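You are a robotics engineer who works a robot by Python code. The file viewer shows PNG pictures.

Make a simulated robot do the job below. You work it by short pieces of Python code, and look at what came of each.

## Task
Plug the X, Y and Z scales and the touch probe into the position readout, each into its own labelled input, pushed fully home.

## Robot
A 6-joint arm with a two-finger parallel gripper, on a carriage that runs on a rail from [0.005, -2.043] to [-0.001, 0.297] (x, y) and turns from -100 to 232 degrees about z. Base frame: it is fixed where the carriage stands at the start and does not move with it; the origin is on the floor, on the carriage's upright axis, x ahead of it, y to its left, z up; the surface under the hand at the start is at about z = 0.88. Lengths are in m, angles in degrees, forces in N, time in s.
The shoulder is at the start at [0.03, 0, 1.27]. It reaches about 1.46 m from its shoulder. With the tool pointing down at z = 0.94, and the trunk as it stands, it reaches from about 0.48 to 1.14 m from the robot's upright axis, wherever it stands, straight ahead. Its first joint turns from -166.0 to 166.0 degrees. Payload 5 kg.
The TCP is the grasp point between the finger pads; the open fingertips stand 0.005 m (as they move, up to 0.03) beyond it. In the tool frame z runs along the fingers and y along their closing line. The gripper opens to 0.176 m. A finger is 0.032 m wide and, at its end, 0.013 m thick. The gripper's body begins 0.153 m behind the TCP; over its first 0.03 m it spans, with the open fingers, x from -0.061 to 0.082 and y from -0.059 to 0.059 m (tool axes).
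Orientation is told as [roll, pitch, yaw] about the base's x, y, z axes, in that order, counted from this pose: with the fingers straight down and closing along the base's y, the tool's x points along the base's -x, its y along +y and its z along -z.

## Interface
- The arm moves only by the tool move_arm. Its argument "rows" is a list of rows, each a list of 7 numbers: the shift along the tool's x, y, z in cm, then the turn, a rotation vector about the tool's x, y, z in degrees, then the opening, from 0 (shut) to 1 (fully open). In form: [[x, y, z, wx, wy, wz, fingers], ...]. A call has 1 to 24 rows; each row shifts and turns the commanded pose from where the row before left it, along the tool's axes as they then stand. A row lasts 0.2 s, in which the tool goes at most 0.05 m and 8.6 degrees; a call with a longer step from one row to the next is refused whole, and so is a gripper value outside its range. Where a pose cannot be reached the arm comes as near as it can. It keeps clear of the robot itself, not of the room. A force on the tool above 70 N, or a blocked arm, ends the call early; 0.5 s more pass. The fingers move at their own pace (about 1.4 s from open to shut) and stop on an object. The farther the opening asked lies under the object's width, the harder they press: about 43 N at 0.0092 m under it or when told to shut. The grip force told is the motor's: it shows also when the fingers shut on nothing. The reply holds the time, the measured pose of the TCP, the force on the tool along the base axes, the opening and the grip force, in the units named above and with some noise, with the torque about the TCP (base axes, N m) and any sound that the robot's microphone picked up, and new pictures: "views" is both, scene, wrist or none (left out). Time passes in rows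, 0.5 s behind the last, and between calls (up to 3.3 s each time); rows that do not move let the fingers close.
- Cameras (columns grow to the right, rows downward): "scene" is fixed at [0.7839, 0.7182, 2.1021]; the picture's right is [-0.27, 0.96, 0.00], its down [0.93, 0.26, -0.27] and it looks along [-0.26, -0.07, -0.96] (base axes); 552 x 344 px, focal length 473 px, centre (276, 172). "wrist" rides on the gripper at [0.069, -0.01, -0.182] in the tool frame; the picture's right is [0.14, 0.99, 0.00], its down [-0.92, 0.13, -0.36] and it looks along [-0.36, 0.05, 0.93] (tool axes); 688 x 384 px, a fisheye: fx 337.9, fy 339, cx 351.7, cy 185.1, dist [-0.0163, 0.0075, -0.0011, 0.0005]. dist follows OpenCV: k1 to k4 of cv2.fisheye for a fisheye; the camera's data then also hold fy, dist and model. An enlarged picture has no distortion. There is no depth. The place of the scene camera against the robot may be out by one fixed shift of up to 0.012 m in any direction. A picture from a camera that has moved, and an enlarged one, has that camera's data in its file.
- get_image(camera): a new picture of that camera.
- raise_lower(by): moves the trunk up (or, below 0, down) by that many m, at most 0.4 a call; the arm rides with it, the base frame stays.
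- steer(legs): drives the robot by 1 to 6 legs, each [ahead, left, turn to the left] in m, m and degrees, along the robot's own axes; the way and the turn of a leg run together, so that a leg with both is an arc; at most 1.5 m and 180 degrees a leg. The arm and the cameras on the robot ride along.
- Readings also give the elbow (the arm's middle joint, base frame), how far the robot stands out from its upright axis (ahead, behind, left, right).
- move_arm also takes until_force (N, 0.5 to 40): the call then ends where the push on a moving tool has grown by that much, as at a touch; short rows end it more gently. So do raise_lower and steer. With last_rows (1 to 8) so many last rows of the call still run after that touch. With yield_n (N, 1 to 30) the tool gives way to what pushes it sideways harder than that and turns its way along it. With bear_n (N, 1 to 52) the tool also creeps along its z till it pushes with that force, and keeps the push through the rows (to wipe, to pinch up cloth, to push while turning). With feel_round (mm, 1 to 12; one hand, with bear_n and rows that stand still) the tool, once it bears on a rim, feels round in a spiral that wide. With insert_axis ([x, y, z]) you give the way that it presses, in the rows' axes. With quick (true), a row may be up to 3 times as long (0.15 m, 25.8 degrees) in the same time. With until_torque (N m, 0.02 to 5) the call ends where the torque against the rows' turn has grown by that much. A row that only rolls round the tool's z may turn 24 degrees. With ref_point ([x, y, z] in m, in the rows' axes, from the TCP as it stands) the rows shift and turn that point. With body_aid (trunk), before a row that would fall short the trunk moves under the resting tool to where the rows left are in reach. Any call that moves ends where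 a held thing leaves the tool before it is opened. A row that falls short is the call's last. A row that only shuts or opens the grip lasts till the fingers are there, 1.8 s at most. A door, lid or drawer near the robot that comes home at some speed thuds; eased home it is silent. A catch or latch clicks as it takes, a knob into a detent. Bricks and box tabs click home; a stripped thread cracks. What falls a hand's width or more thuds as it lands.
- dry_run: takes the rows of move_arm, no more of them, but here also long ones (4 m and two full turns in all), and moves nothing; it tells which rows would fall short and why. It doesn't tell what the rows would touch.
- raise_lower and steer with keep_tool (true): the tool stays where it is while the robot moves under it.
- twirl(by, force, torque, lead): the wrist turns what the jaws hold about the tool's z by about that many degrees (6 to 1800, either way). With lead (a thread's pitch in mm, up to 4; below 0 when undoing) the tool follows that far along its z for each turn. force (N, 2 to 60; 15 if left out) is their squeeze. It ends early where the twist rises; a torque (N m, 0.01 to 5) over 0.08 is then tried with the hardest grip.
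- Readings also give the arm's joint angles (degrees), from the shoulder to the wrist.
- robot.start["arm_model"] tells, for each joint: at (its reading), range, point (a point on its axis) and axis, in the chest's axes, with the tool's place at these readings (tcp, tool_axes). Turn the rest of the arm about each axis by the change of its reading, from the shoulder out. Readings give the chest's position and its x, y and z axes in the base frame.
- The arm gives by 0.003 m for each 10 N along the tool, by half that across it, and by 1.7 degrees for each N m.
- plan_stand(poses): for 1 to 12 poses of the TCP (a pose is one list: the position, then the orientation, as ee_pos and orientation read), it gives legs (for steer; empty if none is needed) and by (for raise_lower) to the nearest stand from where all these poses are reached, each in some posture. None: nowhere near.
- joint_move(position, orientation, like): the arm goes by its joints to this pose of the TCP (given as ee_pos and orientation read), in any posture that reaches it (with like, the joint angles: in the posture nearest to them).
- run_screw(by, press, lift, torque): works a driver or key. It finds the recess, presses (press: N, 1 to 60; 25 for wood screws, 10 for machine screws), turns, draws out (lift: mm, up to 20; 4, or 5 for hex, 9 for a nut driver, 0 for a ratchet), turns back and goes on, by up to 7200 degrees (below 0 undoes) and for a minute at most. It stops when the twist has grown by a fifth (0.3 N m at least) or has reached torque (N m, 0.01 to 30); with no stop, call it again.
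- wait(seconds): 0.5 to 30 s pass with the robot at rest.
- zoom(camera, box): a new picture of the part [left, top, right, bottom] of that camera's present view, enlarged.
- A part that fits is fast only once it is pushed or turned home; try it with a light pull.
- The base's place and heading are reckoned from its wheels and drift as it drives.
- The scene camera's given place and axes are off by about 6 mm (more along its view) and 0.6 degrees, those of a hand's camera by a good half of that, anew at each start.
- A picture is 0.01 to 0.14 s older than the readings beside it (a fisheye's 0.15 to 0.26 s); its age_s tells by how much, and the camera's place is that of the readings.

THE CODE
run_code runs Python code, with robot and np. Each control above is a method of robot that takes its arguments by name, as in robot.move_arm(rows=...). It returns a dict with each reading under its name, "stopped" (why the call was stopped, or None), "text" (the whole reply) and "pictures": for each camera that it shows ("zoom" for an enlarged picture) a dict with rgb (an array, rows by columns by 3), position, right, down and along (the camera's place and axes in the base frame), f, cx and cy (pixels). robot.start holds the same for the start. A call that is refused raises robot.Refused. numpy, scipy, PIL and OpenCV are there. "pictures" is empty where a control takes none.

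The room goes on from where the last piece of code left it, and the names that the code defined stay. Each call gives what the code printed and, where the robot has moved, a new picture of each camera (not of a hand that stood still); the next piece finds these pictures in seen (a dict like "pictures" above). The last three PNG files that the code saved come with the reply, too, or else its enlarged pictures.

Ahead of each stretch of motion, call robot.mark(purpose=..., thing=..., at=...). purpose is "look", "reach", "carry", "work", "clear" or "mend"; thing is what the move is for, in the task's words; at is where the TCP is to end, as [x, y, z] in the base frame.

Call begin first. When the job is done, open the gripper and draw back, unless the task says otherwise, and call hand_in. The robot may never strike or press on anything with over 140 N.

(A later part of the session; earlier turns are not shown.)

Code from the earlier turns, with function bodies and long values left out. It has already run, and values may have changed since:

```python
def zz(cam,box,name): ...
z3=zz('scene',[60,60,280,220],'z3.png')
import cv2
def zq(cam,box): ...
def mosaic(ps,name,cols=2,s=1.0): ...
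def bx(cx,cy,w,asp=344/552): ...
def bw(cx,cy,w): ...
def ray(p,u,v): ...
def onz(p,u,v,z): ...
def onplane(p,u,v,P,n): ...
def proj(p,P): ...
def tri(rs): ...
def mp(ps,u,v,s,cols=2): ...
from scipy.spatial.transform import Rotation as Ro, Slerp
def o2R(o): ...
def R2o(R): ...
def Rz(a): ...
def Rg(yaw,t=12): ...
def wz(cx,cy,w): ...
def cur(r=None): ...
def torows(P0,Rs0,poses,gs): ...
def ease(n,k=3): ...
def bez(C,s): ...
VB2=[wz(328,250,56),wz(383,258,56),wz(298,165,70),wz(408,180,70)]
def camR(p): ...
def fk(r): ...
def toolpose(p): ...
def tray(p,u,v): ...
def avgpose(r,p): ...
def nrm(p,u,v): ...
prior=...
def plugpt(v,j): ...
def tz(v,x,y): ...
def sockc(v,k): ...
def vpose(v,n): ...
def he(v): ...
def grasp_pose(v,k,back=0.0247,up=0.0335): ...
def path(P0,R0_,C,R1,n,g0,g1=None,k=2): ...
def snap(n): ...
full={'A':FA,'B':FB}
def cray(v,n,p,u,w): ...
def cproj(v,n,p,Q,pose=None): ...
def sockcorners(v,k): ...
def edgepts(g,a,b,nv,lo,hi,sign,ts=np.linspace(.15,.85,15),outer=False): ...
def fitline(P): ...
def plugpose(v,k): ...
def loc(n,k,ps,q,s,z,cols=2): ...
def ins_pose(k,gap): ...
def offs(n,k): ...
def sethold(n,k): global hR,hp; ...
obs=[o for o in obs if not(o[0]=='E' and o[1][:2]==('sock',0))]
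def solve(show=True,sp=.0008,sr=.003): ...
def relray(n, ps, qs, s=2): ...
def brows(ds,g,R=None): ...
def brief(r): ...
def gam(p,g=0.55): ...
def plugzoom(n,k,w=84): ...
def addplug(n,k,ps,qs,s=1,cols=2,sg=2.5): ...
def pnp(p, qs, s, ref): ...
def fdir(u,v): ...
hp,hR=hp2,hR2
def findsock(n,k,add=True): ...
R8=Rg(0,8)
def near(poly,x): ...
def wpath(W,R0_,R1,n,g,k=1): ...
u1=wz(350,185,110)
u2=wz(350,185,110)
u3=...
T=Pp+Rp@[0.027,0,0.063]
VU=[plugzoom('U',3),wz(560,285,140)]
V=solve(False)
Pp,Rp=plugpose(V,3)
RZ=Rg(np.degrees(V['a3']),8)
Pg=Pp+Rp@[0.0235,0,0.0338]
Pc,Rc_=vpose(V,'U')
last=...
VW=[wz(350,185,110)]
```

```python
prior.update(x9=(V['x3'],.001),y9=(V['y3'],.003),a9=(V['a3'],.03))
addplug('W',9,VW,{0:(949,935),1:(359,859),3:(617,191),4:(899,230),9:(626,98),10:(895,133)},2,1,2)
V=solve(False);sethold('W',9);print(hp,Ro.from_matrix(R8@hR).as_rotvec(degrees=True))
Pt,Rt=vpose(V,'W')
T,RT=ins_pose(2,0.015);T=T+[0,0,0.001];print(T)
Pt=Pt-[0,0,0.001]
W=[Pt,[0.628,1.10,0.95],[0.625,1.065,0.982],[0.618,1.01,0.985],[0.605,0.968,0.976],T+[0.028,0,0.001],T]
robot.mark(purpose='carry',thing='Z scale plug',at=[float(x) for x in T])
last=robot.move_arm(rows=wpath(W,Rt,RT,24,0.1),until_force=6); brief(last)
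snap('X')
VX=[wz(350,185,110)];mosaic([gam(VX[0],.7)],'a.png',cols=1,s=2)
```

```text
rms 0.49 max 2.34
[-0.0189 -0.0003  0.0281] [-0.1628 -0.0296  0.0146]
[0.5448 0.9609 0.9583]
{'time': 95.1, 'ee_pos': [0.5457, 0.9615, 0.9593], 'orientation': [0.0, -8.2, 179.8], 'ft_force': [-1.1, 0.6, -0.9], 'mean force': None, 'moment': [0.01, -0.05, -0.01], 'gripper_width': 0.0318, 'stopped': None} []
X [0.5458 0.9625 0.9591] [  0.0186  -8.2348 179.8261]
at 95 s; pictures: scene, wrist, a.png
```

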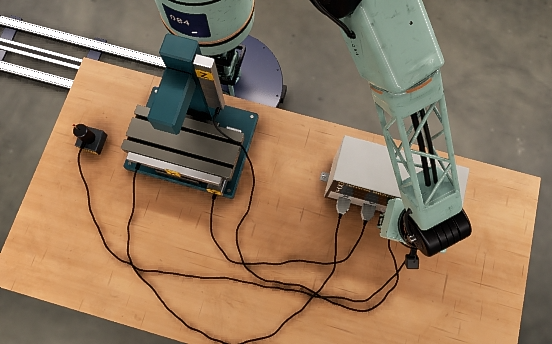

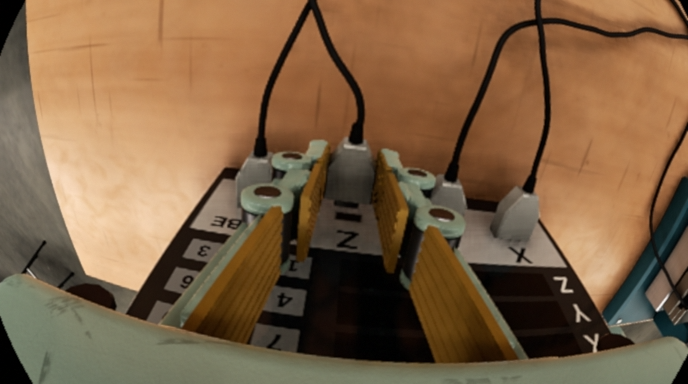

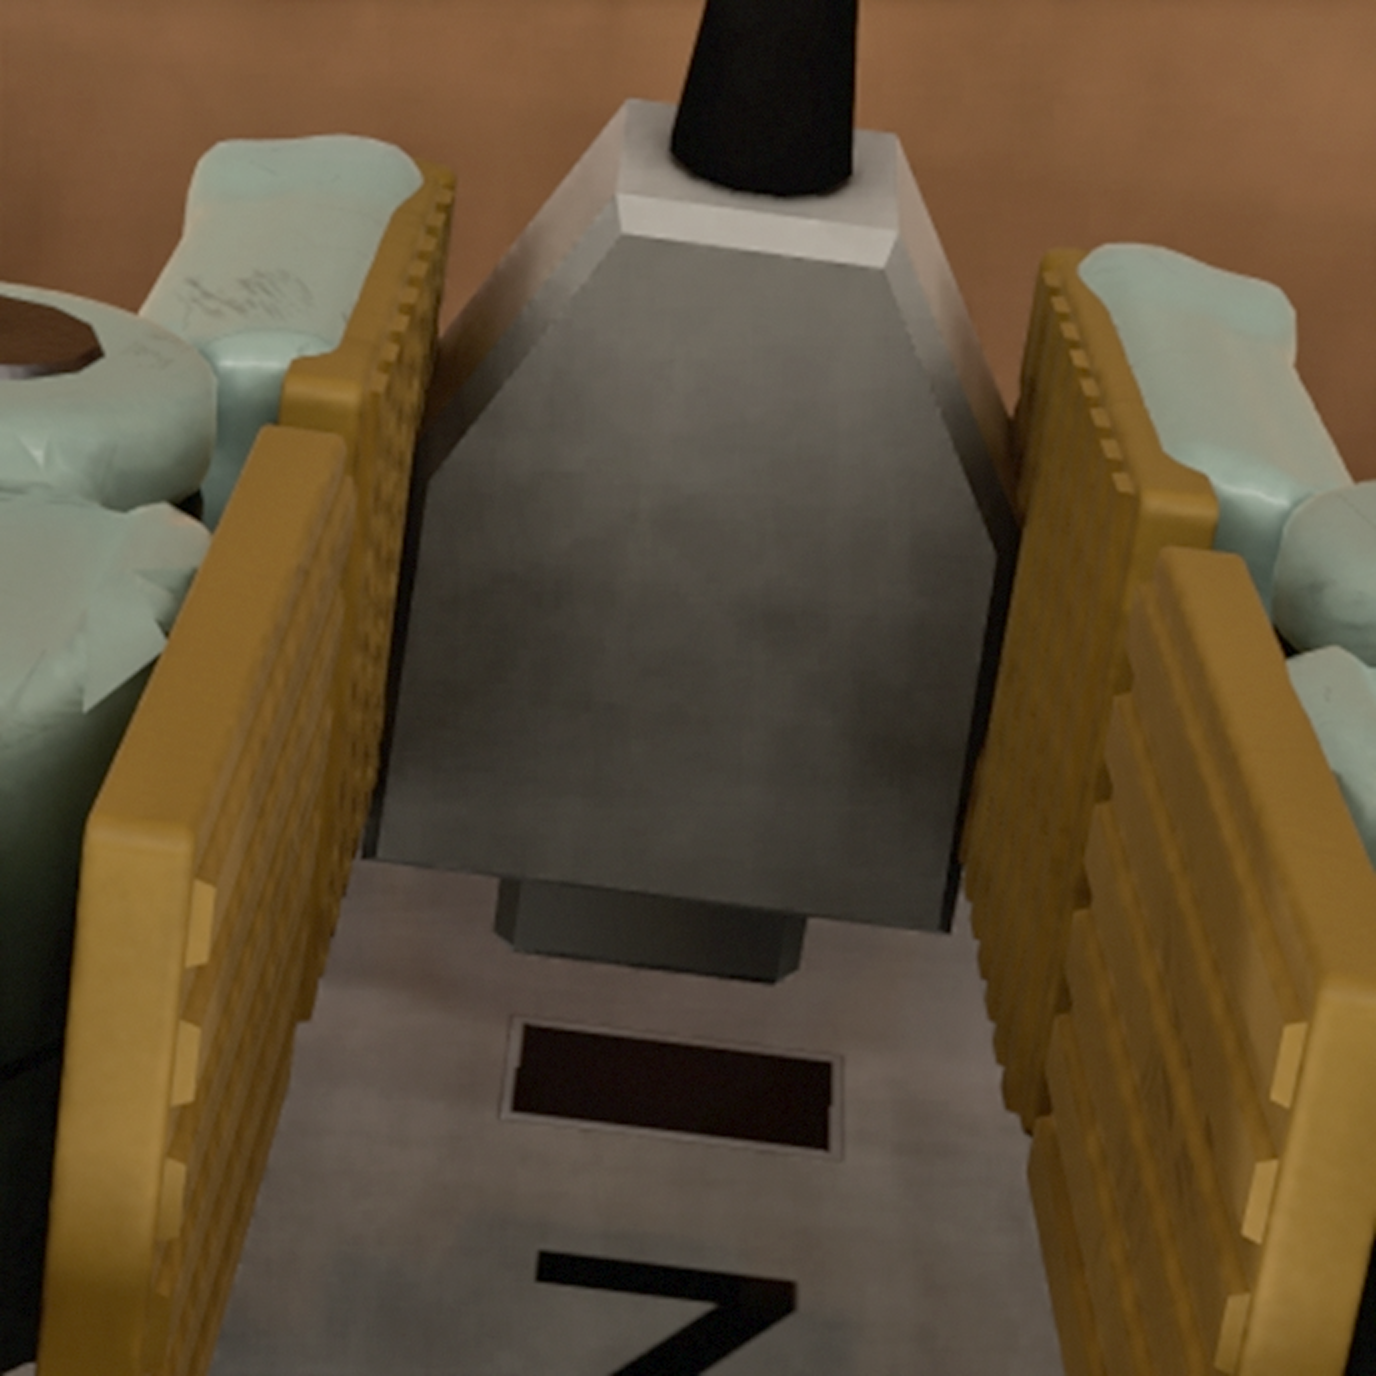

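```python
for j,q in enumerate([(512,1014),(843,1054),(842,1161),(499,1119)]): obs.append(('X',('sock',2,j),nrm(*mp(VX,*q,2,1)),1.2))
V=solve(False);sethold('W',9);offs('X',2)
gaps=[.015,.0155,.016,.0165,.017,.0175]
relray('X',VX,[(842,1161),(499,1119)])
```

```text
rms 0.50 max 2.34
hood front rel. socket (mm) [17.7511  3.0254  1.8282] rot [-0.1474  0.1827 -0.1573]
gap 15.0  plug y off 2.84  z off -2.09  width 19.19 dz -0.10601395756934529
gap 15.5  plug y off 2.88  z off -1.37  width 19.27 dz -0.10641529509841652
gap 16.0  plug y off 2.92  z off -0.65  width 19.34 dz -0.1068166326275155
gap 16.5  plug y off 2.96  z off 0.07  width 19.41 dz -0.1072179701566145
gap 17.0  plug y off 3.00  z off 0.79  width 19.48 dz -0.10761930768568573
gap 17.5  plug y off 3.04  z off 1.51  width 19.56 dz -0.10802064521475696
at 95 s; pictures: none, as the robot has not moved
```

```python
robot.mark(purpose='work',thing='Z scale plug',at=[0.5295,0.9595,0.9585])
last=robot.move_arm(rows=brows([[-1.7,-0.9,-0.25]]*3+[[-1.7,0,0]]*2+[[-1.2,0,0]]*2,0.1,R8),until_force=5); brief(last)
u1=wz(350,185,110)
mosaic([gam(u1,.6)],'a.png',cols=1,s=2)
```

```text
{'time': 96.8, 'ee_pos': [0.5394, 0.9617, 0.9584], 'orientation': [-0.1, -8.3, 180.0], 'ft_force': [0.0, 0.4, 0.2], 'mean force': None, 'moment': [-0.01, 0.01, 0.02], 'gripper_width': 0.0318, 'stopped': "stopped in row 6: the force on the tool changed by as much as was asked; the commanded pose now lies on the row's line, as far along as the tool got"} []
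at 97 s; pictures: scene, wrist, a.png
```

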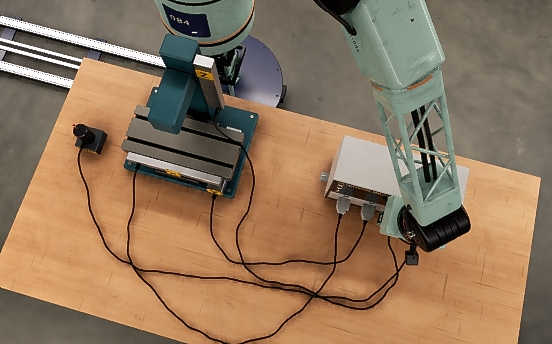

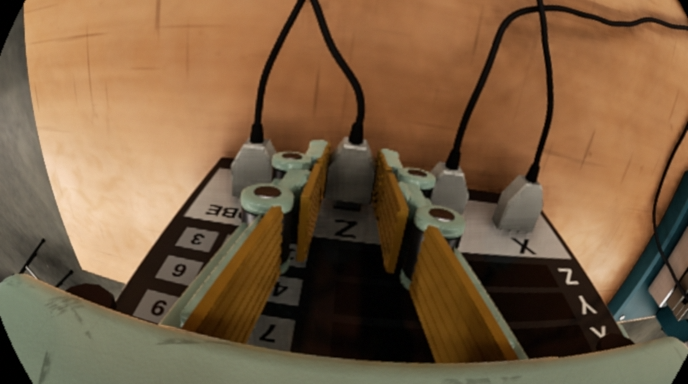

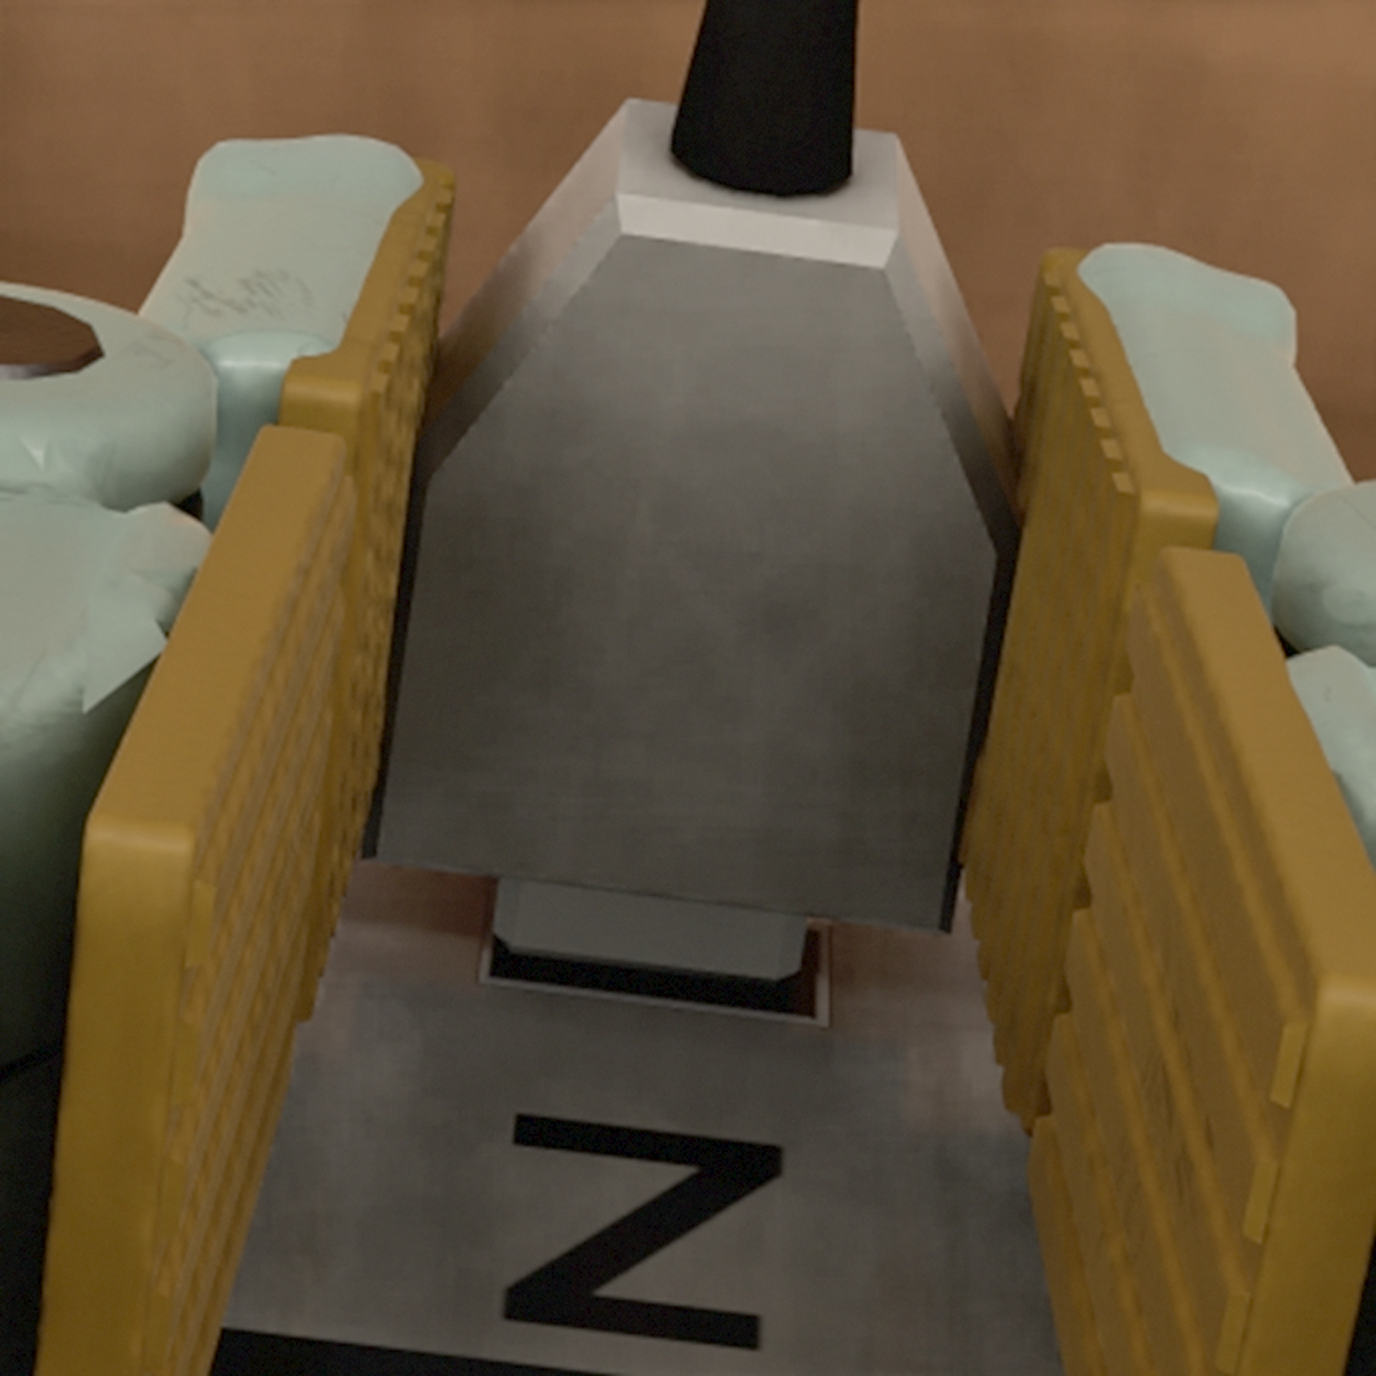

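```python
gaps=[.0065,.007,.0075,.008,.0085];relray('X',[u1],[(831,1028),(476,984)],2)
print(fk(last)[0],toolpose(u1)[0])
```

```text
gap 6.5  plug y off 0.80  z off -1.90  width 19.52 dz -0.1066761460469523
gap 7.0  plug y off 0.83  z off -1.13  width 19.60 dz -0.10710776833214308
gap 7.5  plug y off 0.87  z off -0.36  width 19.68 dz -0.10753939061736162
gap 8.0  plug y off 0.90  z off 0.41  width 19.76 dz -0.10797101290260791
gap 8.5  plug y off 0.94  z off 1.18  width 19.83 dz -0.10840263518782645
[0.5391 0.9613 0.9576] [0.5389 0.9624 0.957 ]
at 97 s; pictures: none, as the robot has not moved
```

```python
last=robot.move_arm(rows=brows([[-0.1,-0.9,0.5]]+[[-1.25,0,0]]*10+[[0,0,0]]*2,0.1,R8),until_force=17); brief(last)
u2=wz(350,185,110);u3=u2
if 'snap' in last['text'] and (last.get('mean force') or [0])[0]>7:
    F=last['mean force']
    d=(F[0]+3.5)/2.3
    last=robot.move_arm(rows=brows([[d/5,0,F[2]*0.2/5]]*5+[[0,0,0]]*2,0.1,R8)); brief(last)
    u3=wz(350,185,110)
mosaic([gam(u2,.6),gam(u3,.6)],'a.png')
```

```text
{'time': 99.5, 'ee_pos': [0.5308, 0.9602, 0.9584], 'orientation': [-0.2, -7.7, 179.9], 'ft_force': [12.4, -0.8, 1.8], 'mean force': [12.29, 0.19, 1.53], 'moment': [0.01, -0.2, -0.02], 'gripper_width': 0.0318, 'stopped': None} ['heard: snap']
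{'time': 101.0, 'ee_pos': [0.5312, 0.9601, 0.9581], 'orientation': [-0.3, -8.6, 179.8], 'ft_force': [-6.7, 3.2, 1.7], 'mean force': [-5.72, 4.96, 0.72], 'moment': [0.07, 0.2, -0.02], 'gripper_width': 0.0318, 'stopped': None} []
at 101 s; pictures: scene, wrist, a.png
```

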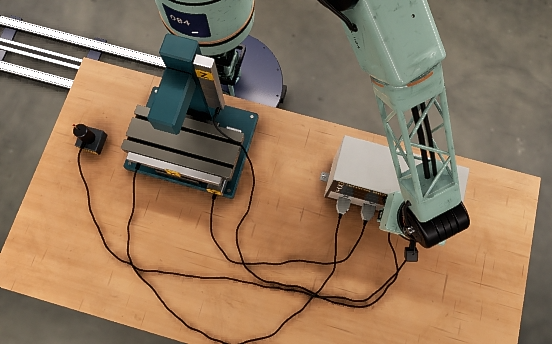

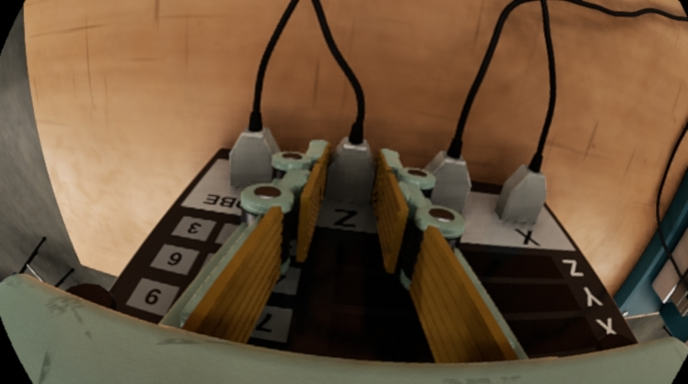

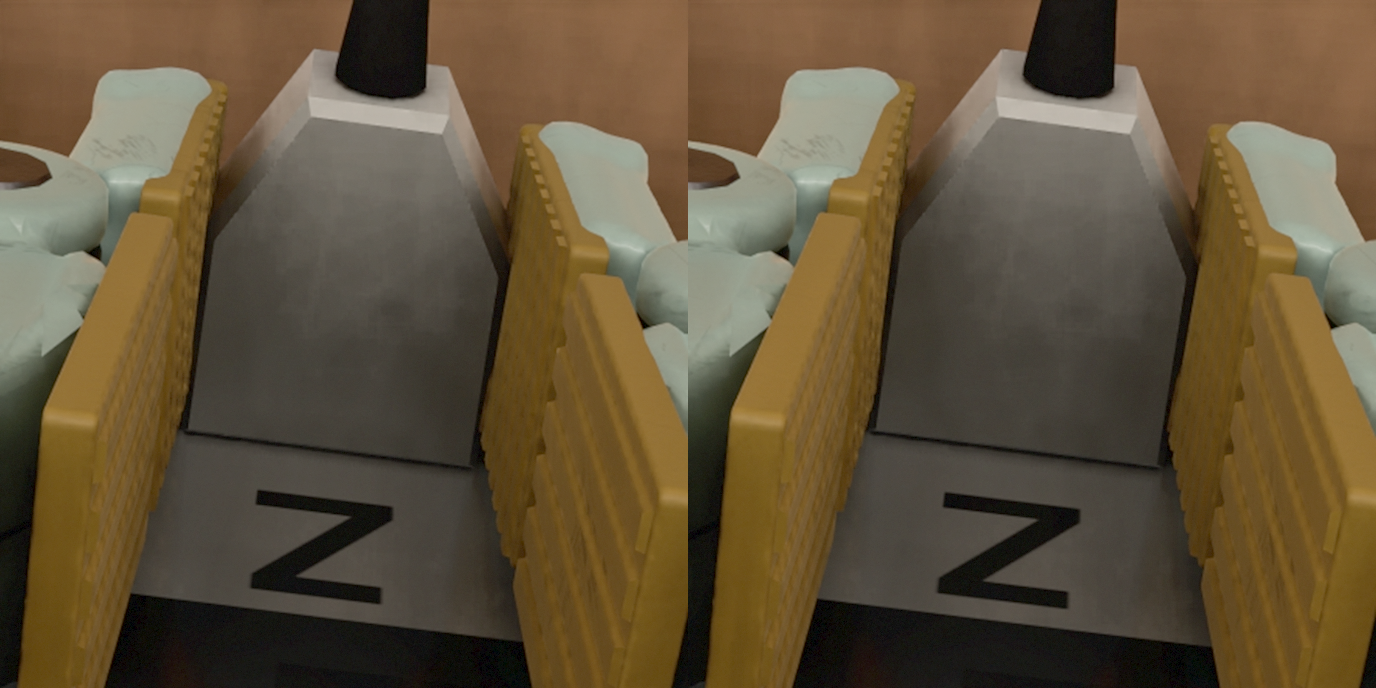

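```python
Pc=np.array([0.540,0.9605,0.992]);T=np.array([0.65,0.93,1.08])
robot.mark(purpose='clear',thing='Z scale plug',at=[float(x) for x in T])
rows=brows([[-1.2,0.5,0.1]]*2,0.1,R8)+[[0,0,0,0,0,0,0.26]]+brows([[1.5,0,6],[3,0,12],[4.5,0,16]],0.26,R8)
w=np.array([3,3,3,3,3,3,2,1.]);ss=np.cumsum(w)/w.sum()
rows+=torows(Pc,R8,[(bez([Pc,Pc+[0.02,0,0.06],T],s),R8) for s in ss],[0.26+0.74*s for s in np.clip(ss,0,1)])
last=robot.move_arm(rows=rows); brief(last)
snap('Y')
ims=[]
for k in (3,2,1,0):
    c=cproj(V,'Y',full['Y'],sockc(V,k)+[0.012,0,0])[0];ims.append(wz(c[0],c[1],60))
VY=ims
mosaic([gam(i,.7) for i in ims],'a.png')
# compare with where fully seated plugs would stand
ov=[]
for p,k in zip(ims,(3,2,1,0)):
    Q=np.array([sockc(V,k)+plugpt(V,j)-[0,0,V['H']/2] for j in range(12)]);uv=cproj(V,'Y',p,Q);im=gam(p,.7).copy()
    for x in uv: cv2.circle(im,(int(x[0]),int(x[1])),3,(0,255,0),1)
    ov.append(im)
mosaic(ov,'b.png')
```

```text
{'time': 104.5, 'ee_pos': [0.6512, 0.9284, 1.0796], 'orientation': [-0.2, -8.1, 179.7], 'ft_force': [-0.1, -0.7, -0.4], 'mean force': None, 'moment': [0.01, 0.03, 0.0], 'gripper_width': 0.1754, 'stopped': None} []
Y [0.6499 0.9282 1.0797] [ -0.2497  -8.2217 179.7815]
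at 104 s; pictures: scene, wrist, a.png, b.png
```

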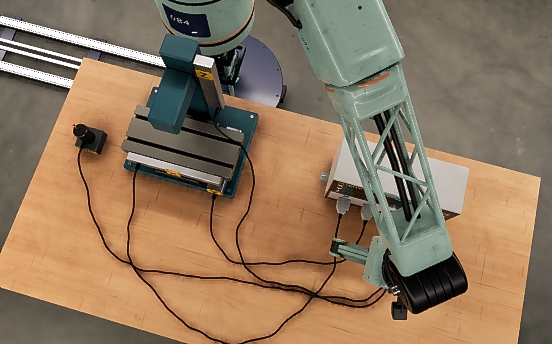

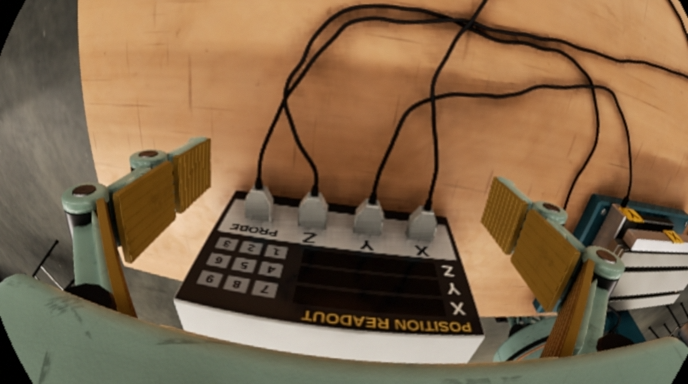

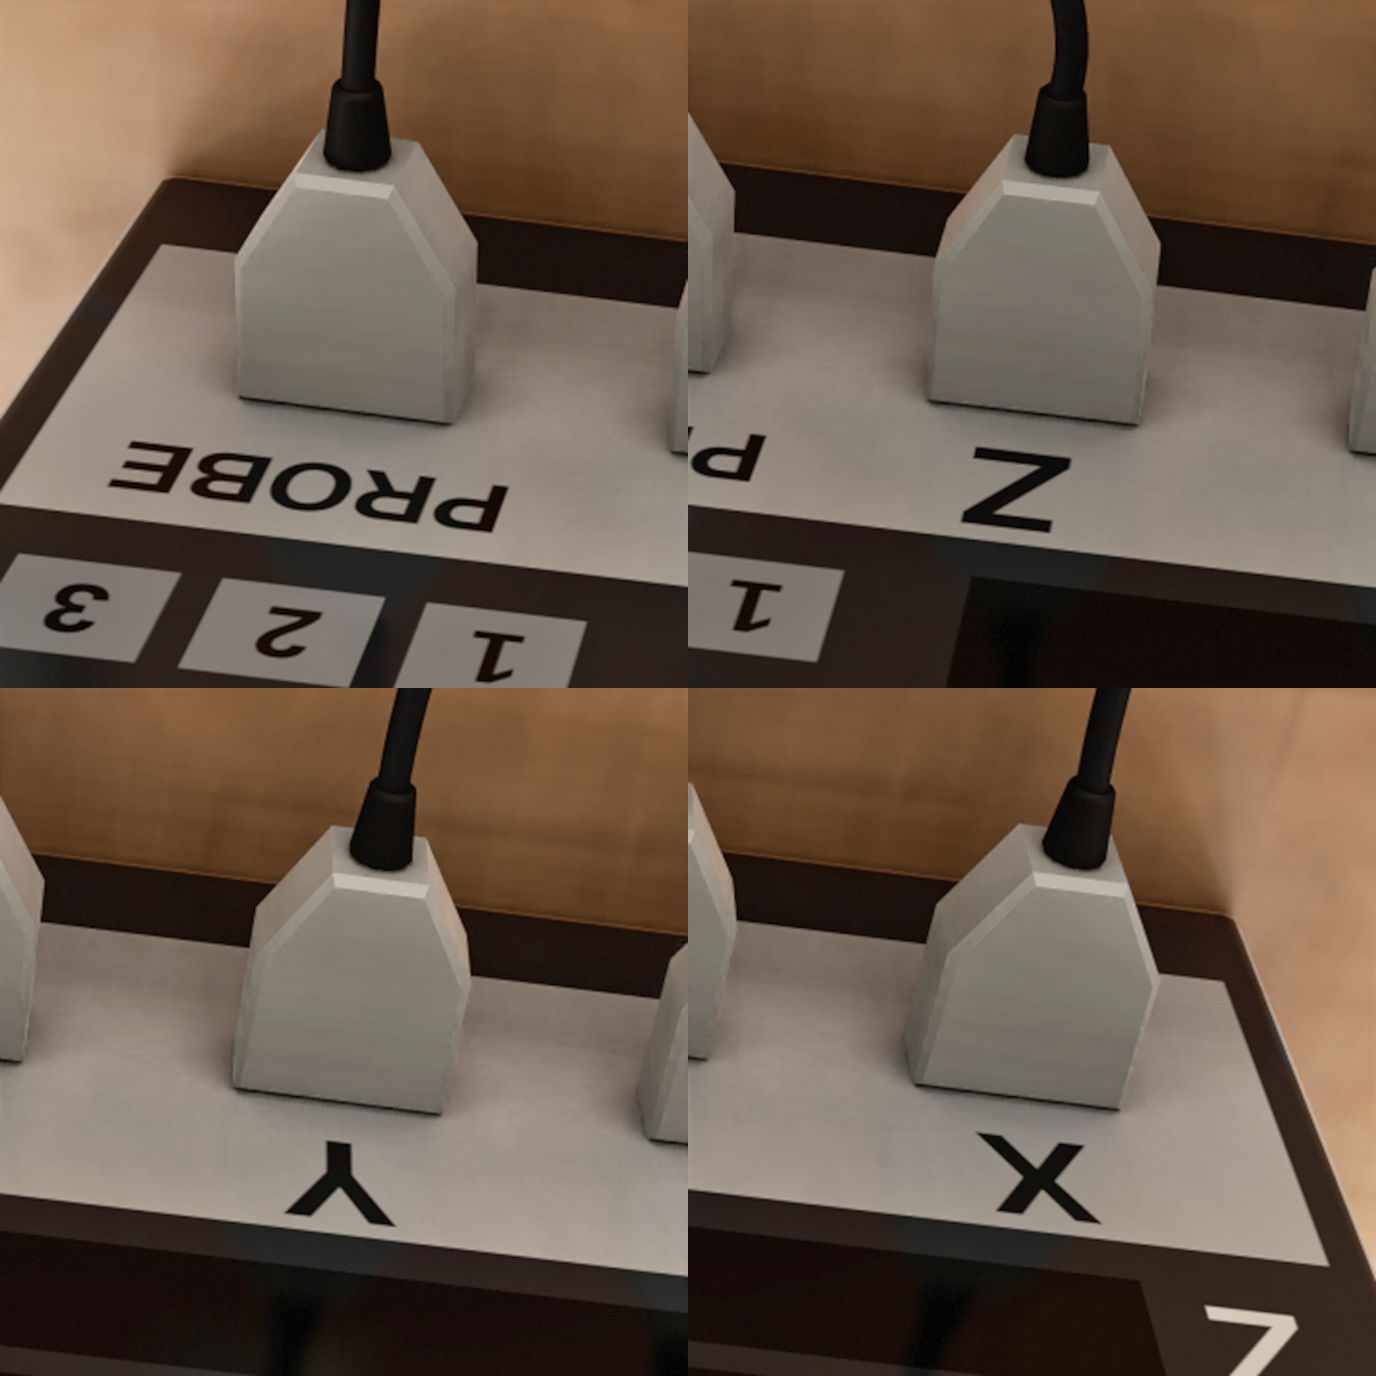

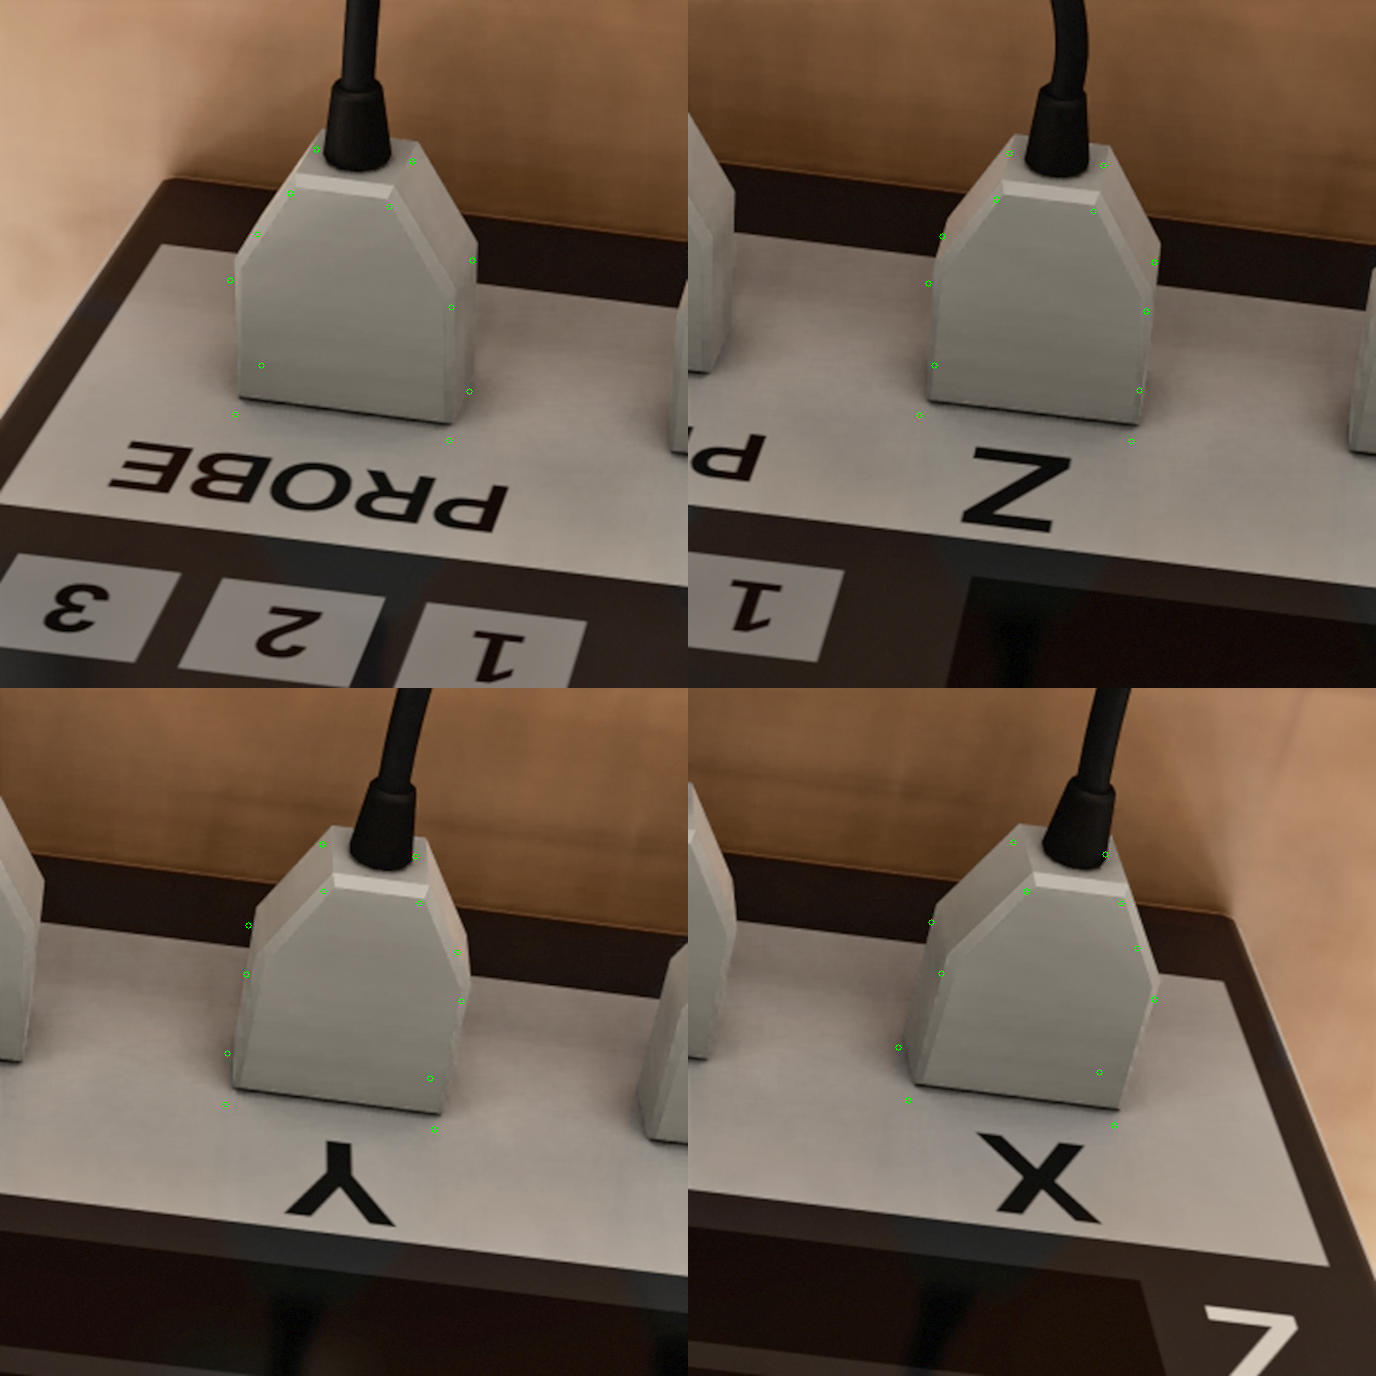

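```python
for nm,qb,qy,k,i,edge in [('Y foot',(347,391),(339,1143),1,2,[(233,1088),(441,1114)]),('Y tip',(279,474),(285,1213),1,2,[(233,1088),(441,1114)]),('X foot',(979,385),(976,1133),0,3,[(914,1084),(1119,1110)])]:
    o,d=cray(V,'B',*mp(VB2,*qb,1));Q=o+d*(sockc(V,k)[0]-o[0])/d[0]
    p,u,v=mp(VY,*qy,1);e=np.array([u,v])-cproj(V,'Y',p,Q)[0]
    m=np.mean([mp(VY,*q,1)[1:] for q in edge],0)
    C=sockc(V,k)+[0,0,V['H']/2-V['c']];a=cproj(V,'Y',p,C)[0];b=cproj(V,'Y',p,C+[0.001,0,0])[0]
    print(nm,'print shift',e,'plug shift',m-a,'gap mm',(m-a-e)@(b-a)/((b-a)@(b-a)))
mosaic([z3,zq('scene',[60,60,280,220])],'a.png')
```

```text
Y foot print shift [  7.4322 -18.2746] plug shift [  6.97   -16.0933] gap mm -0.41969439503894673
Y tip print shift [  7.4592 -19.5648] plug shift [  6.97   -16.0933] gap mm -0.6593331175091678
X foot print shift [  7.8072 -17.5681] plug shift [  4.9225 -15.8031] gap mm -0.46835164511901467
at 104 s; pictures: a.png
```

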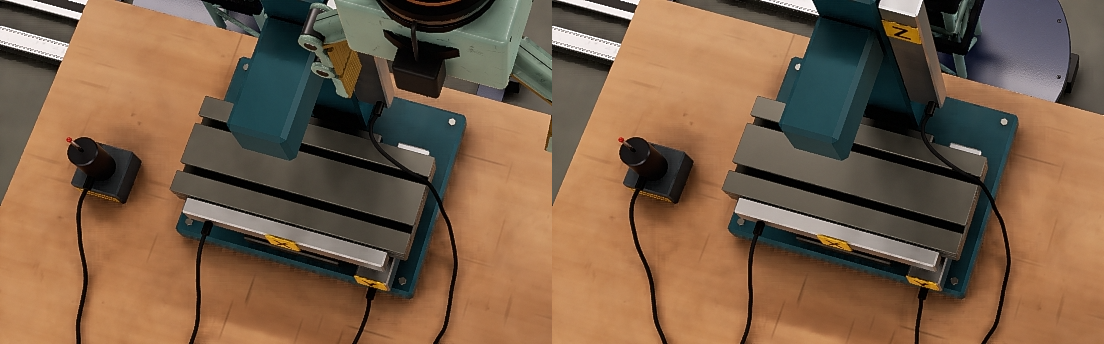

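Request:
hand_in()

```text
Handed in.
```

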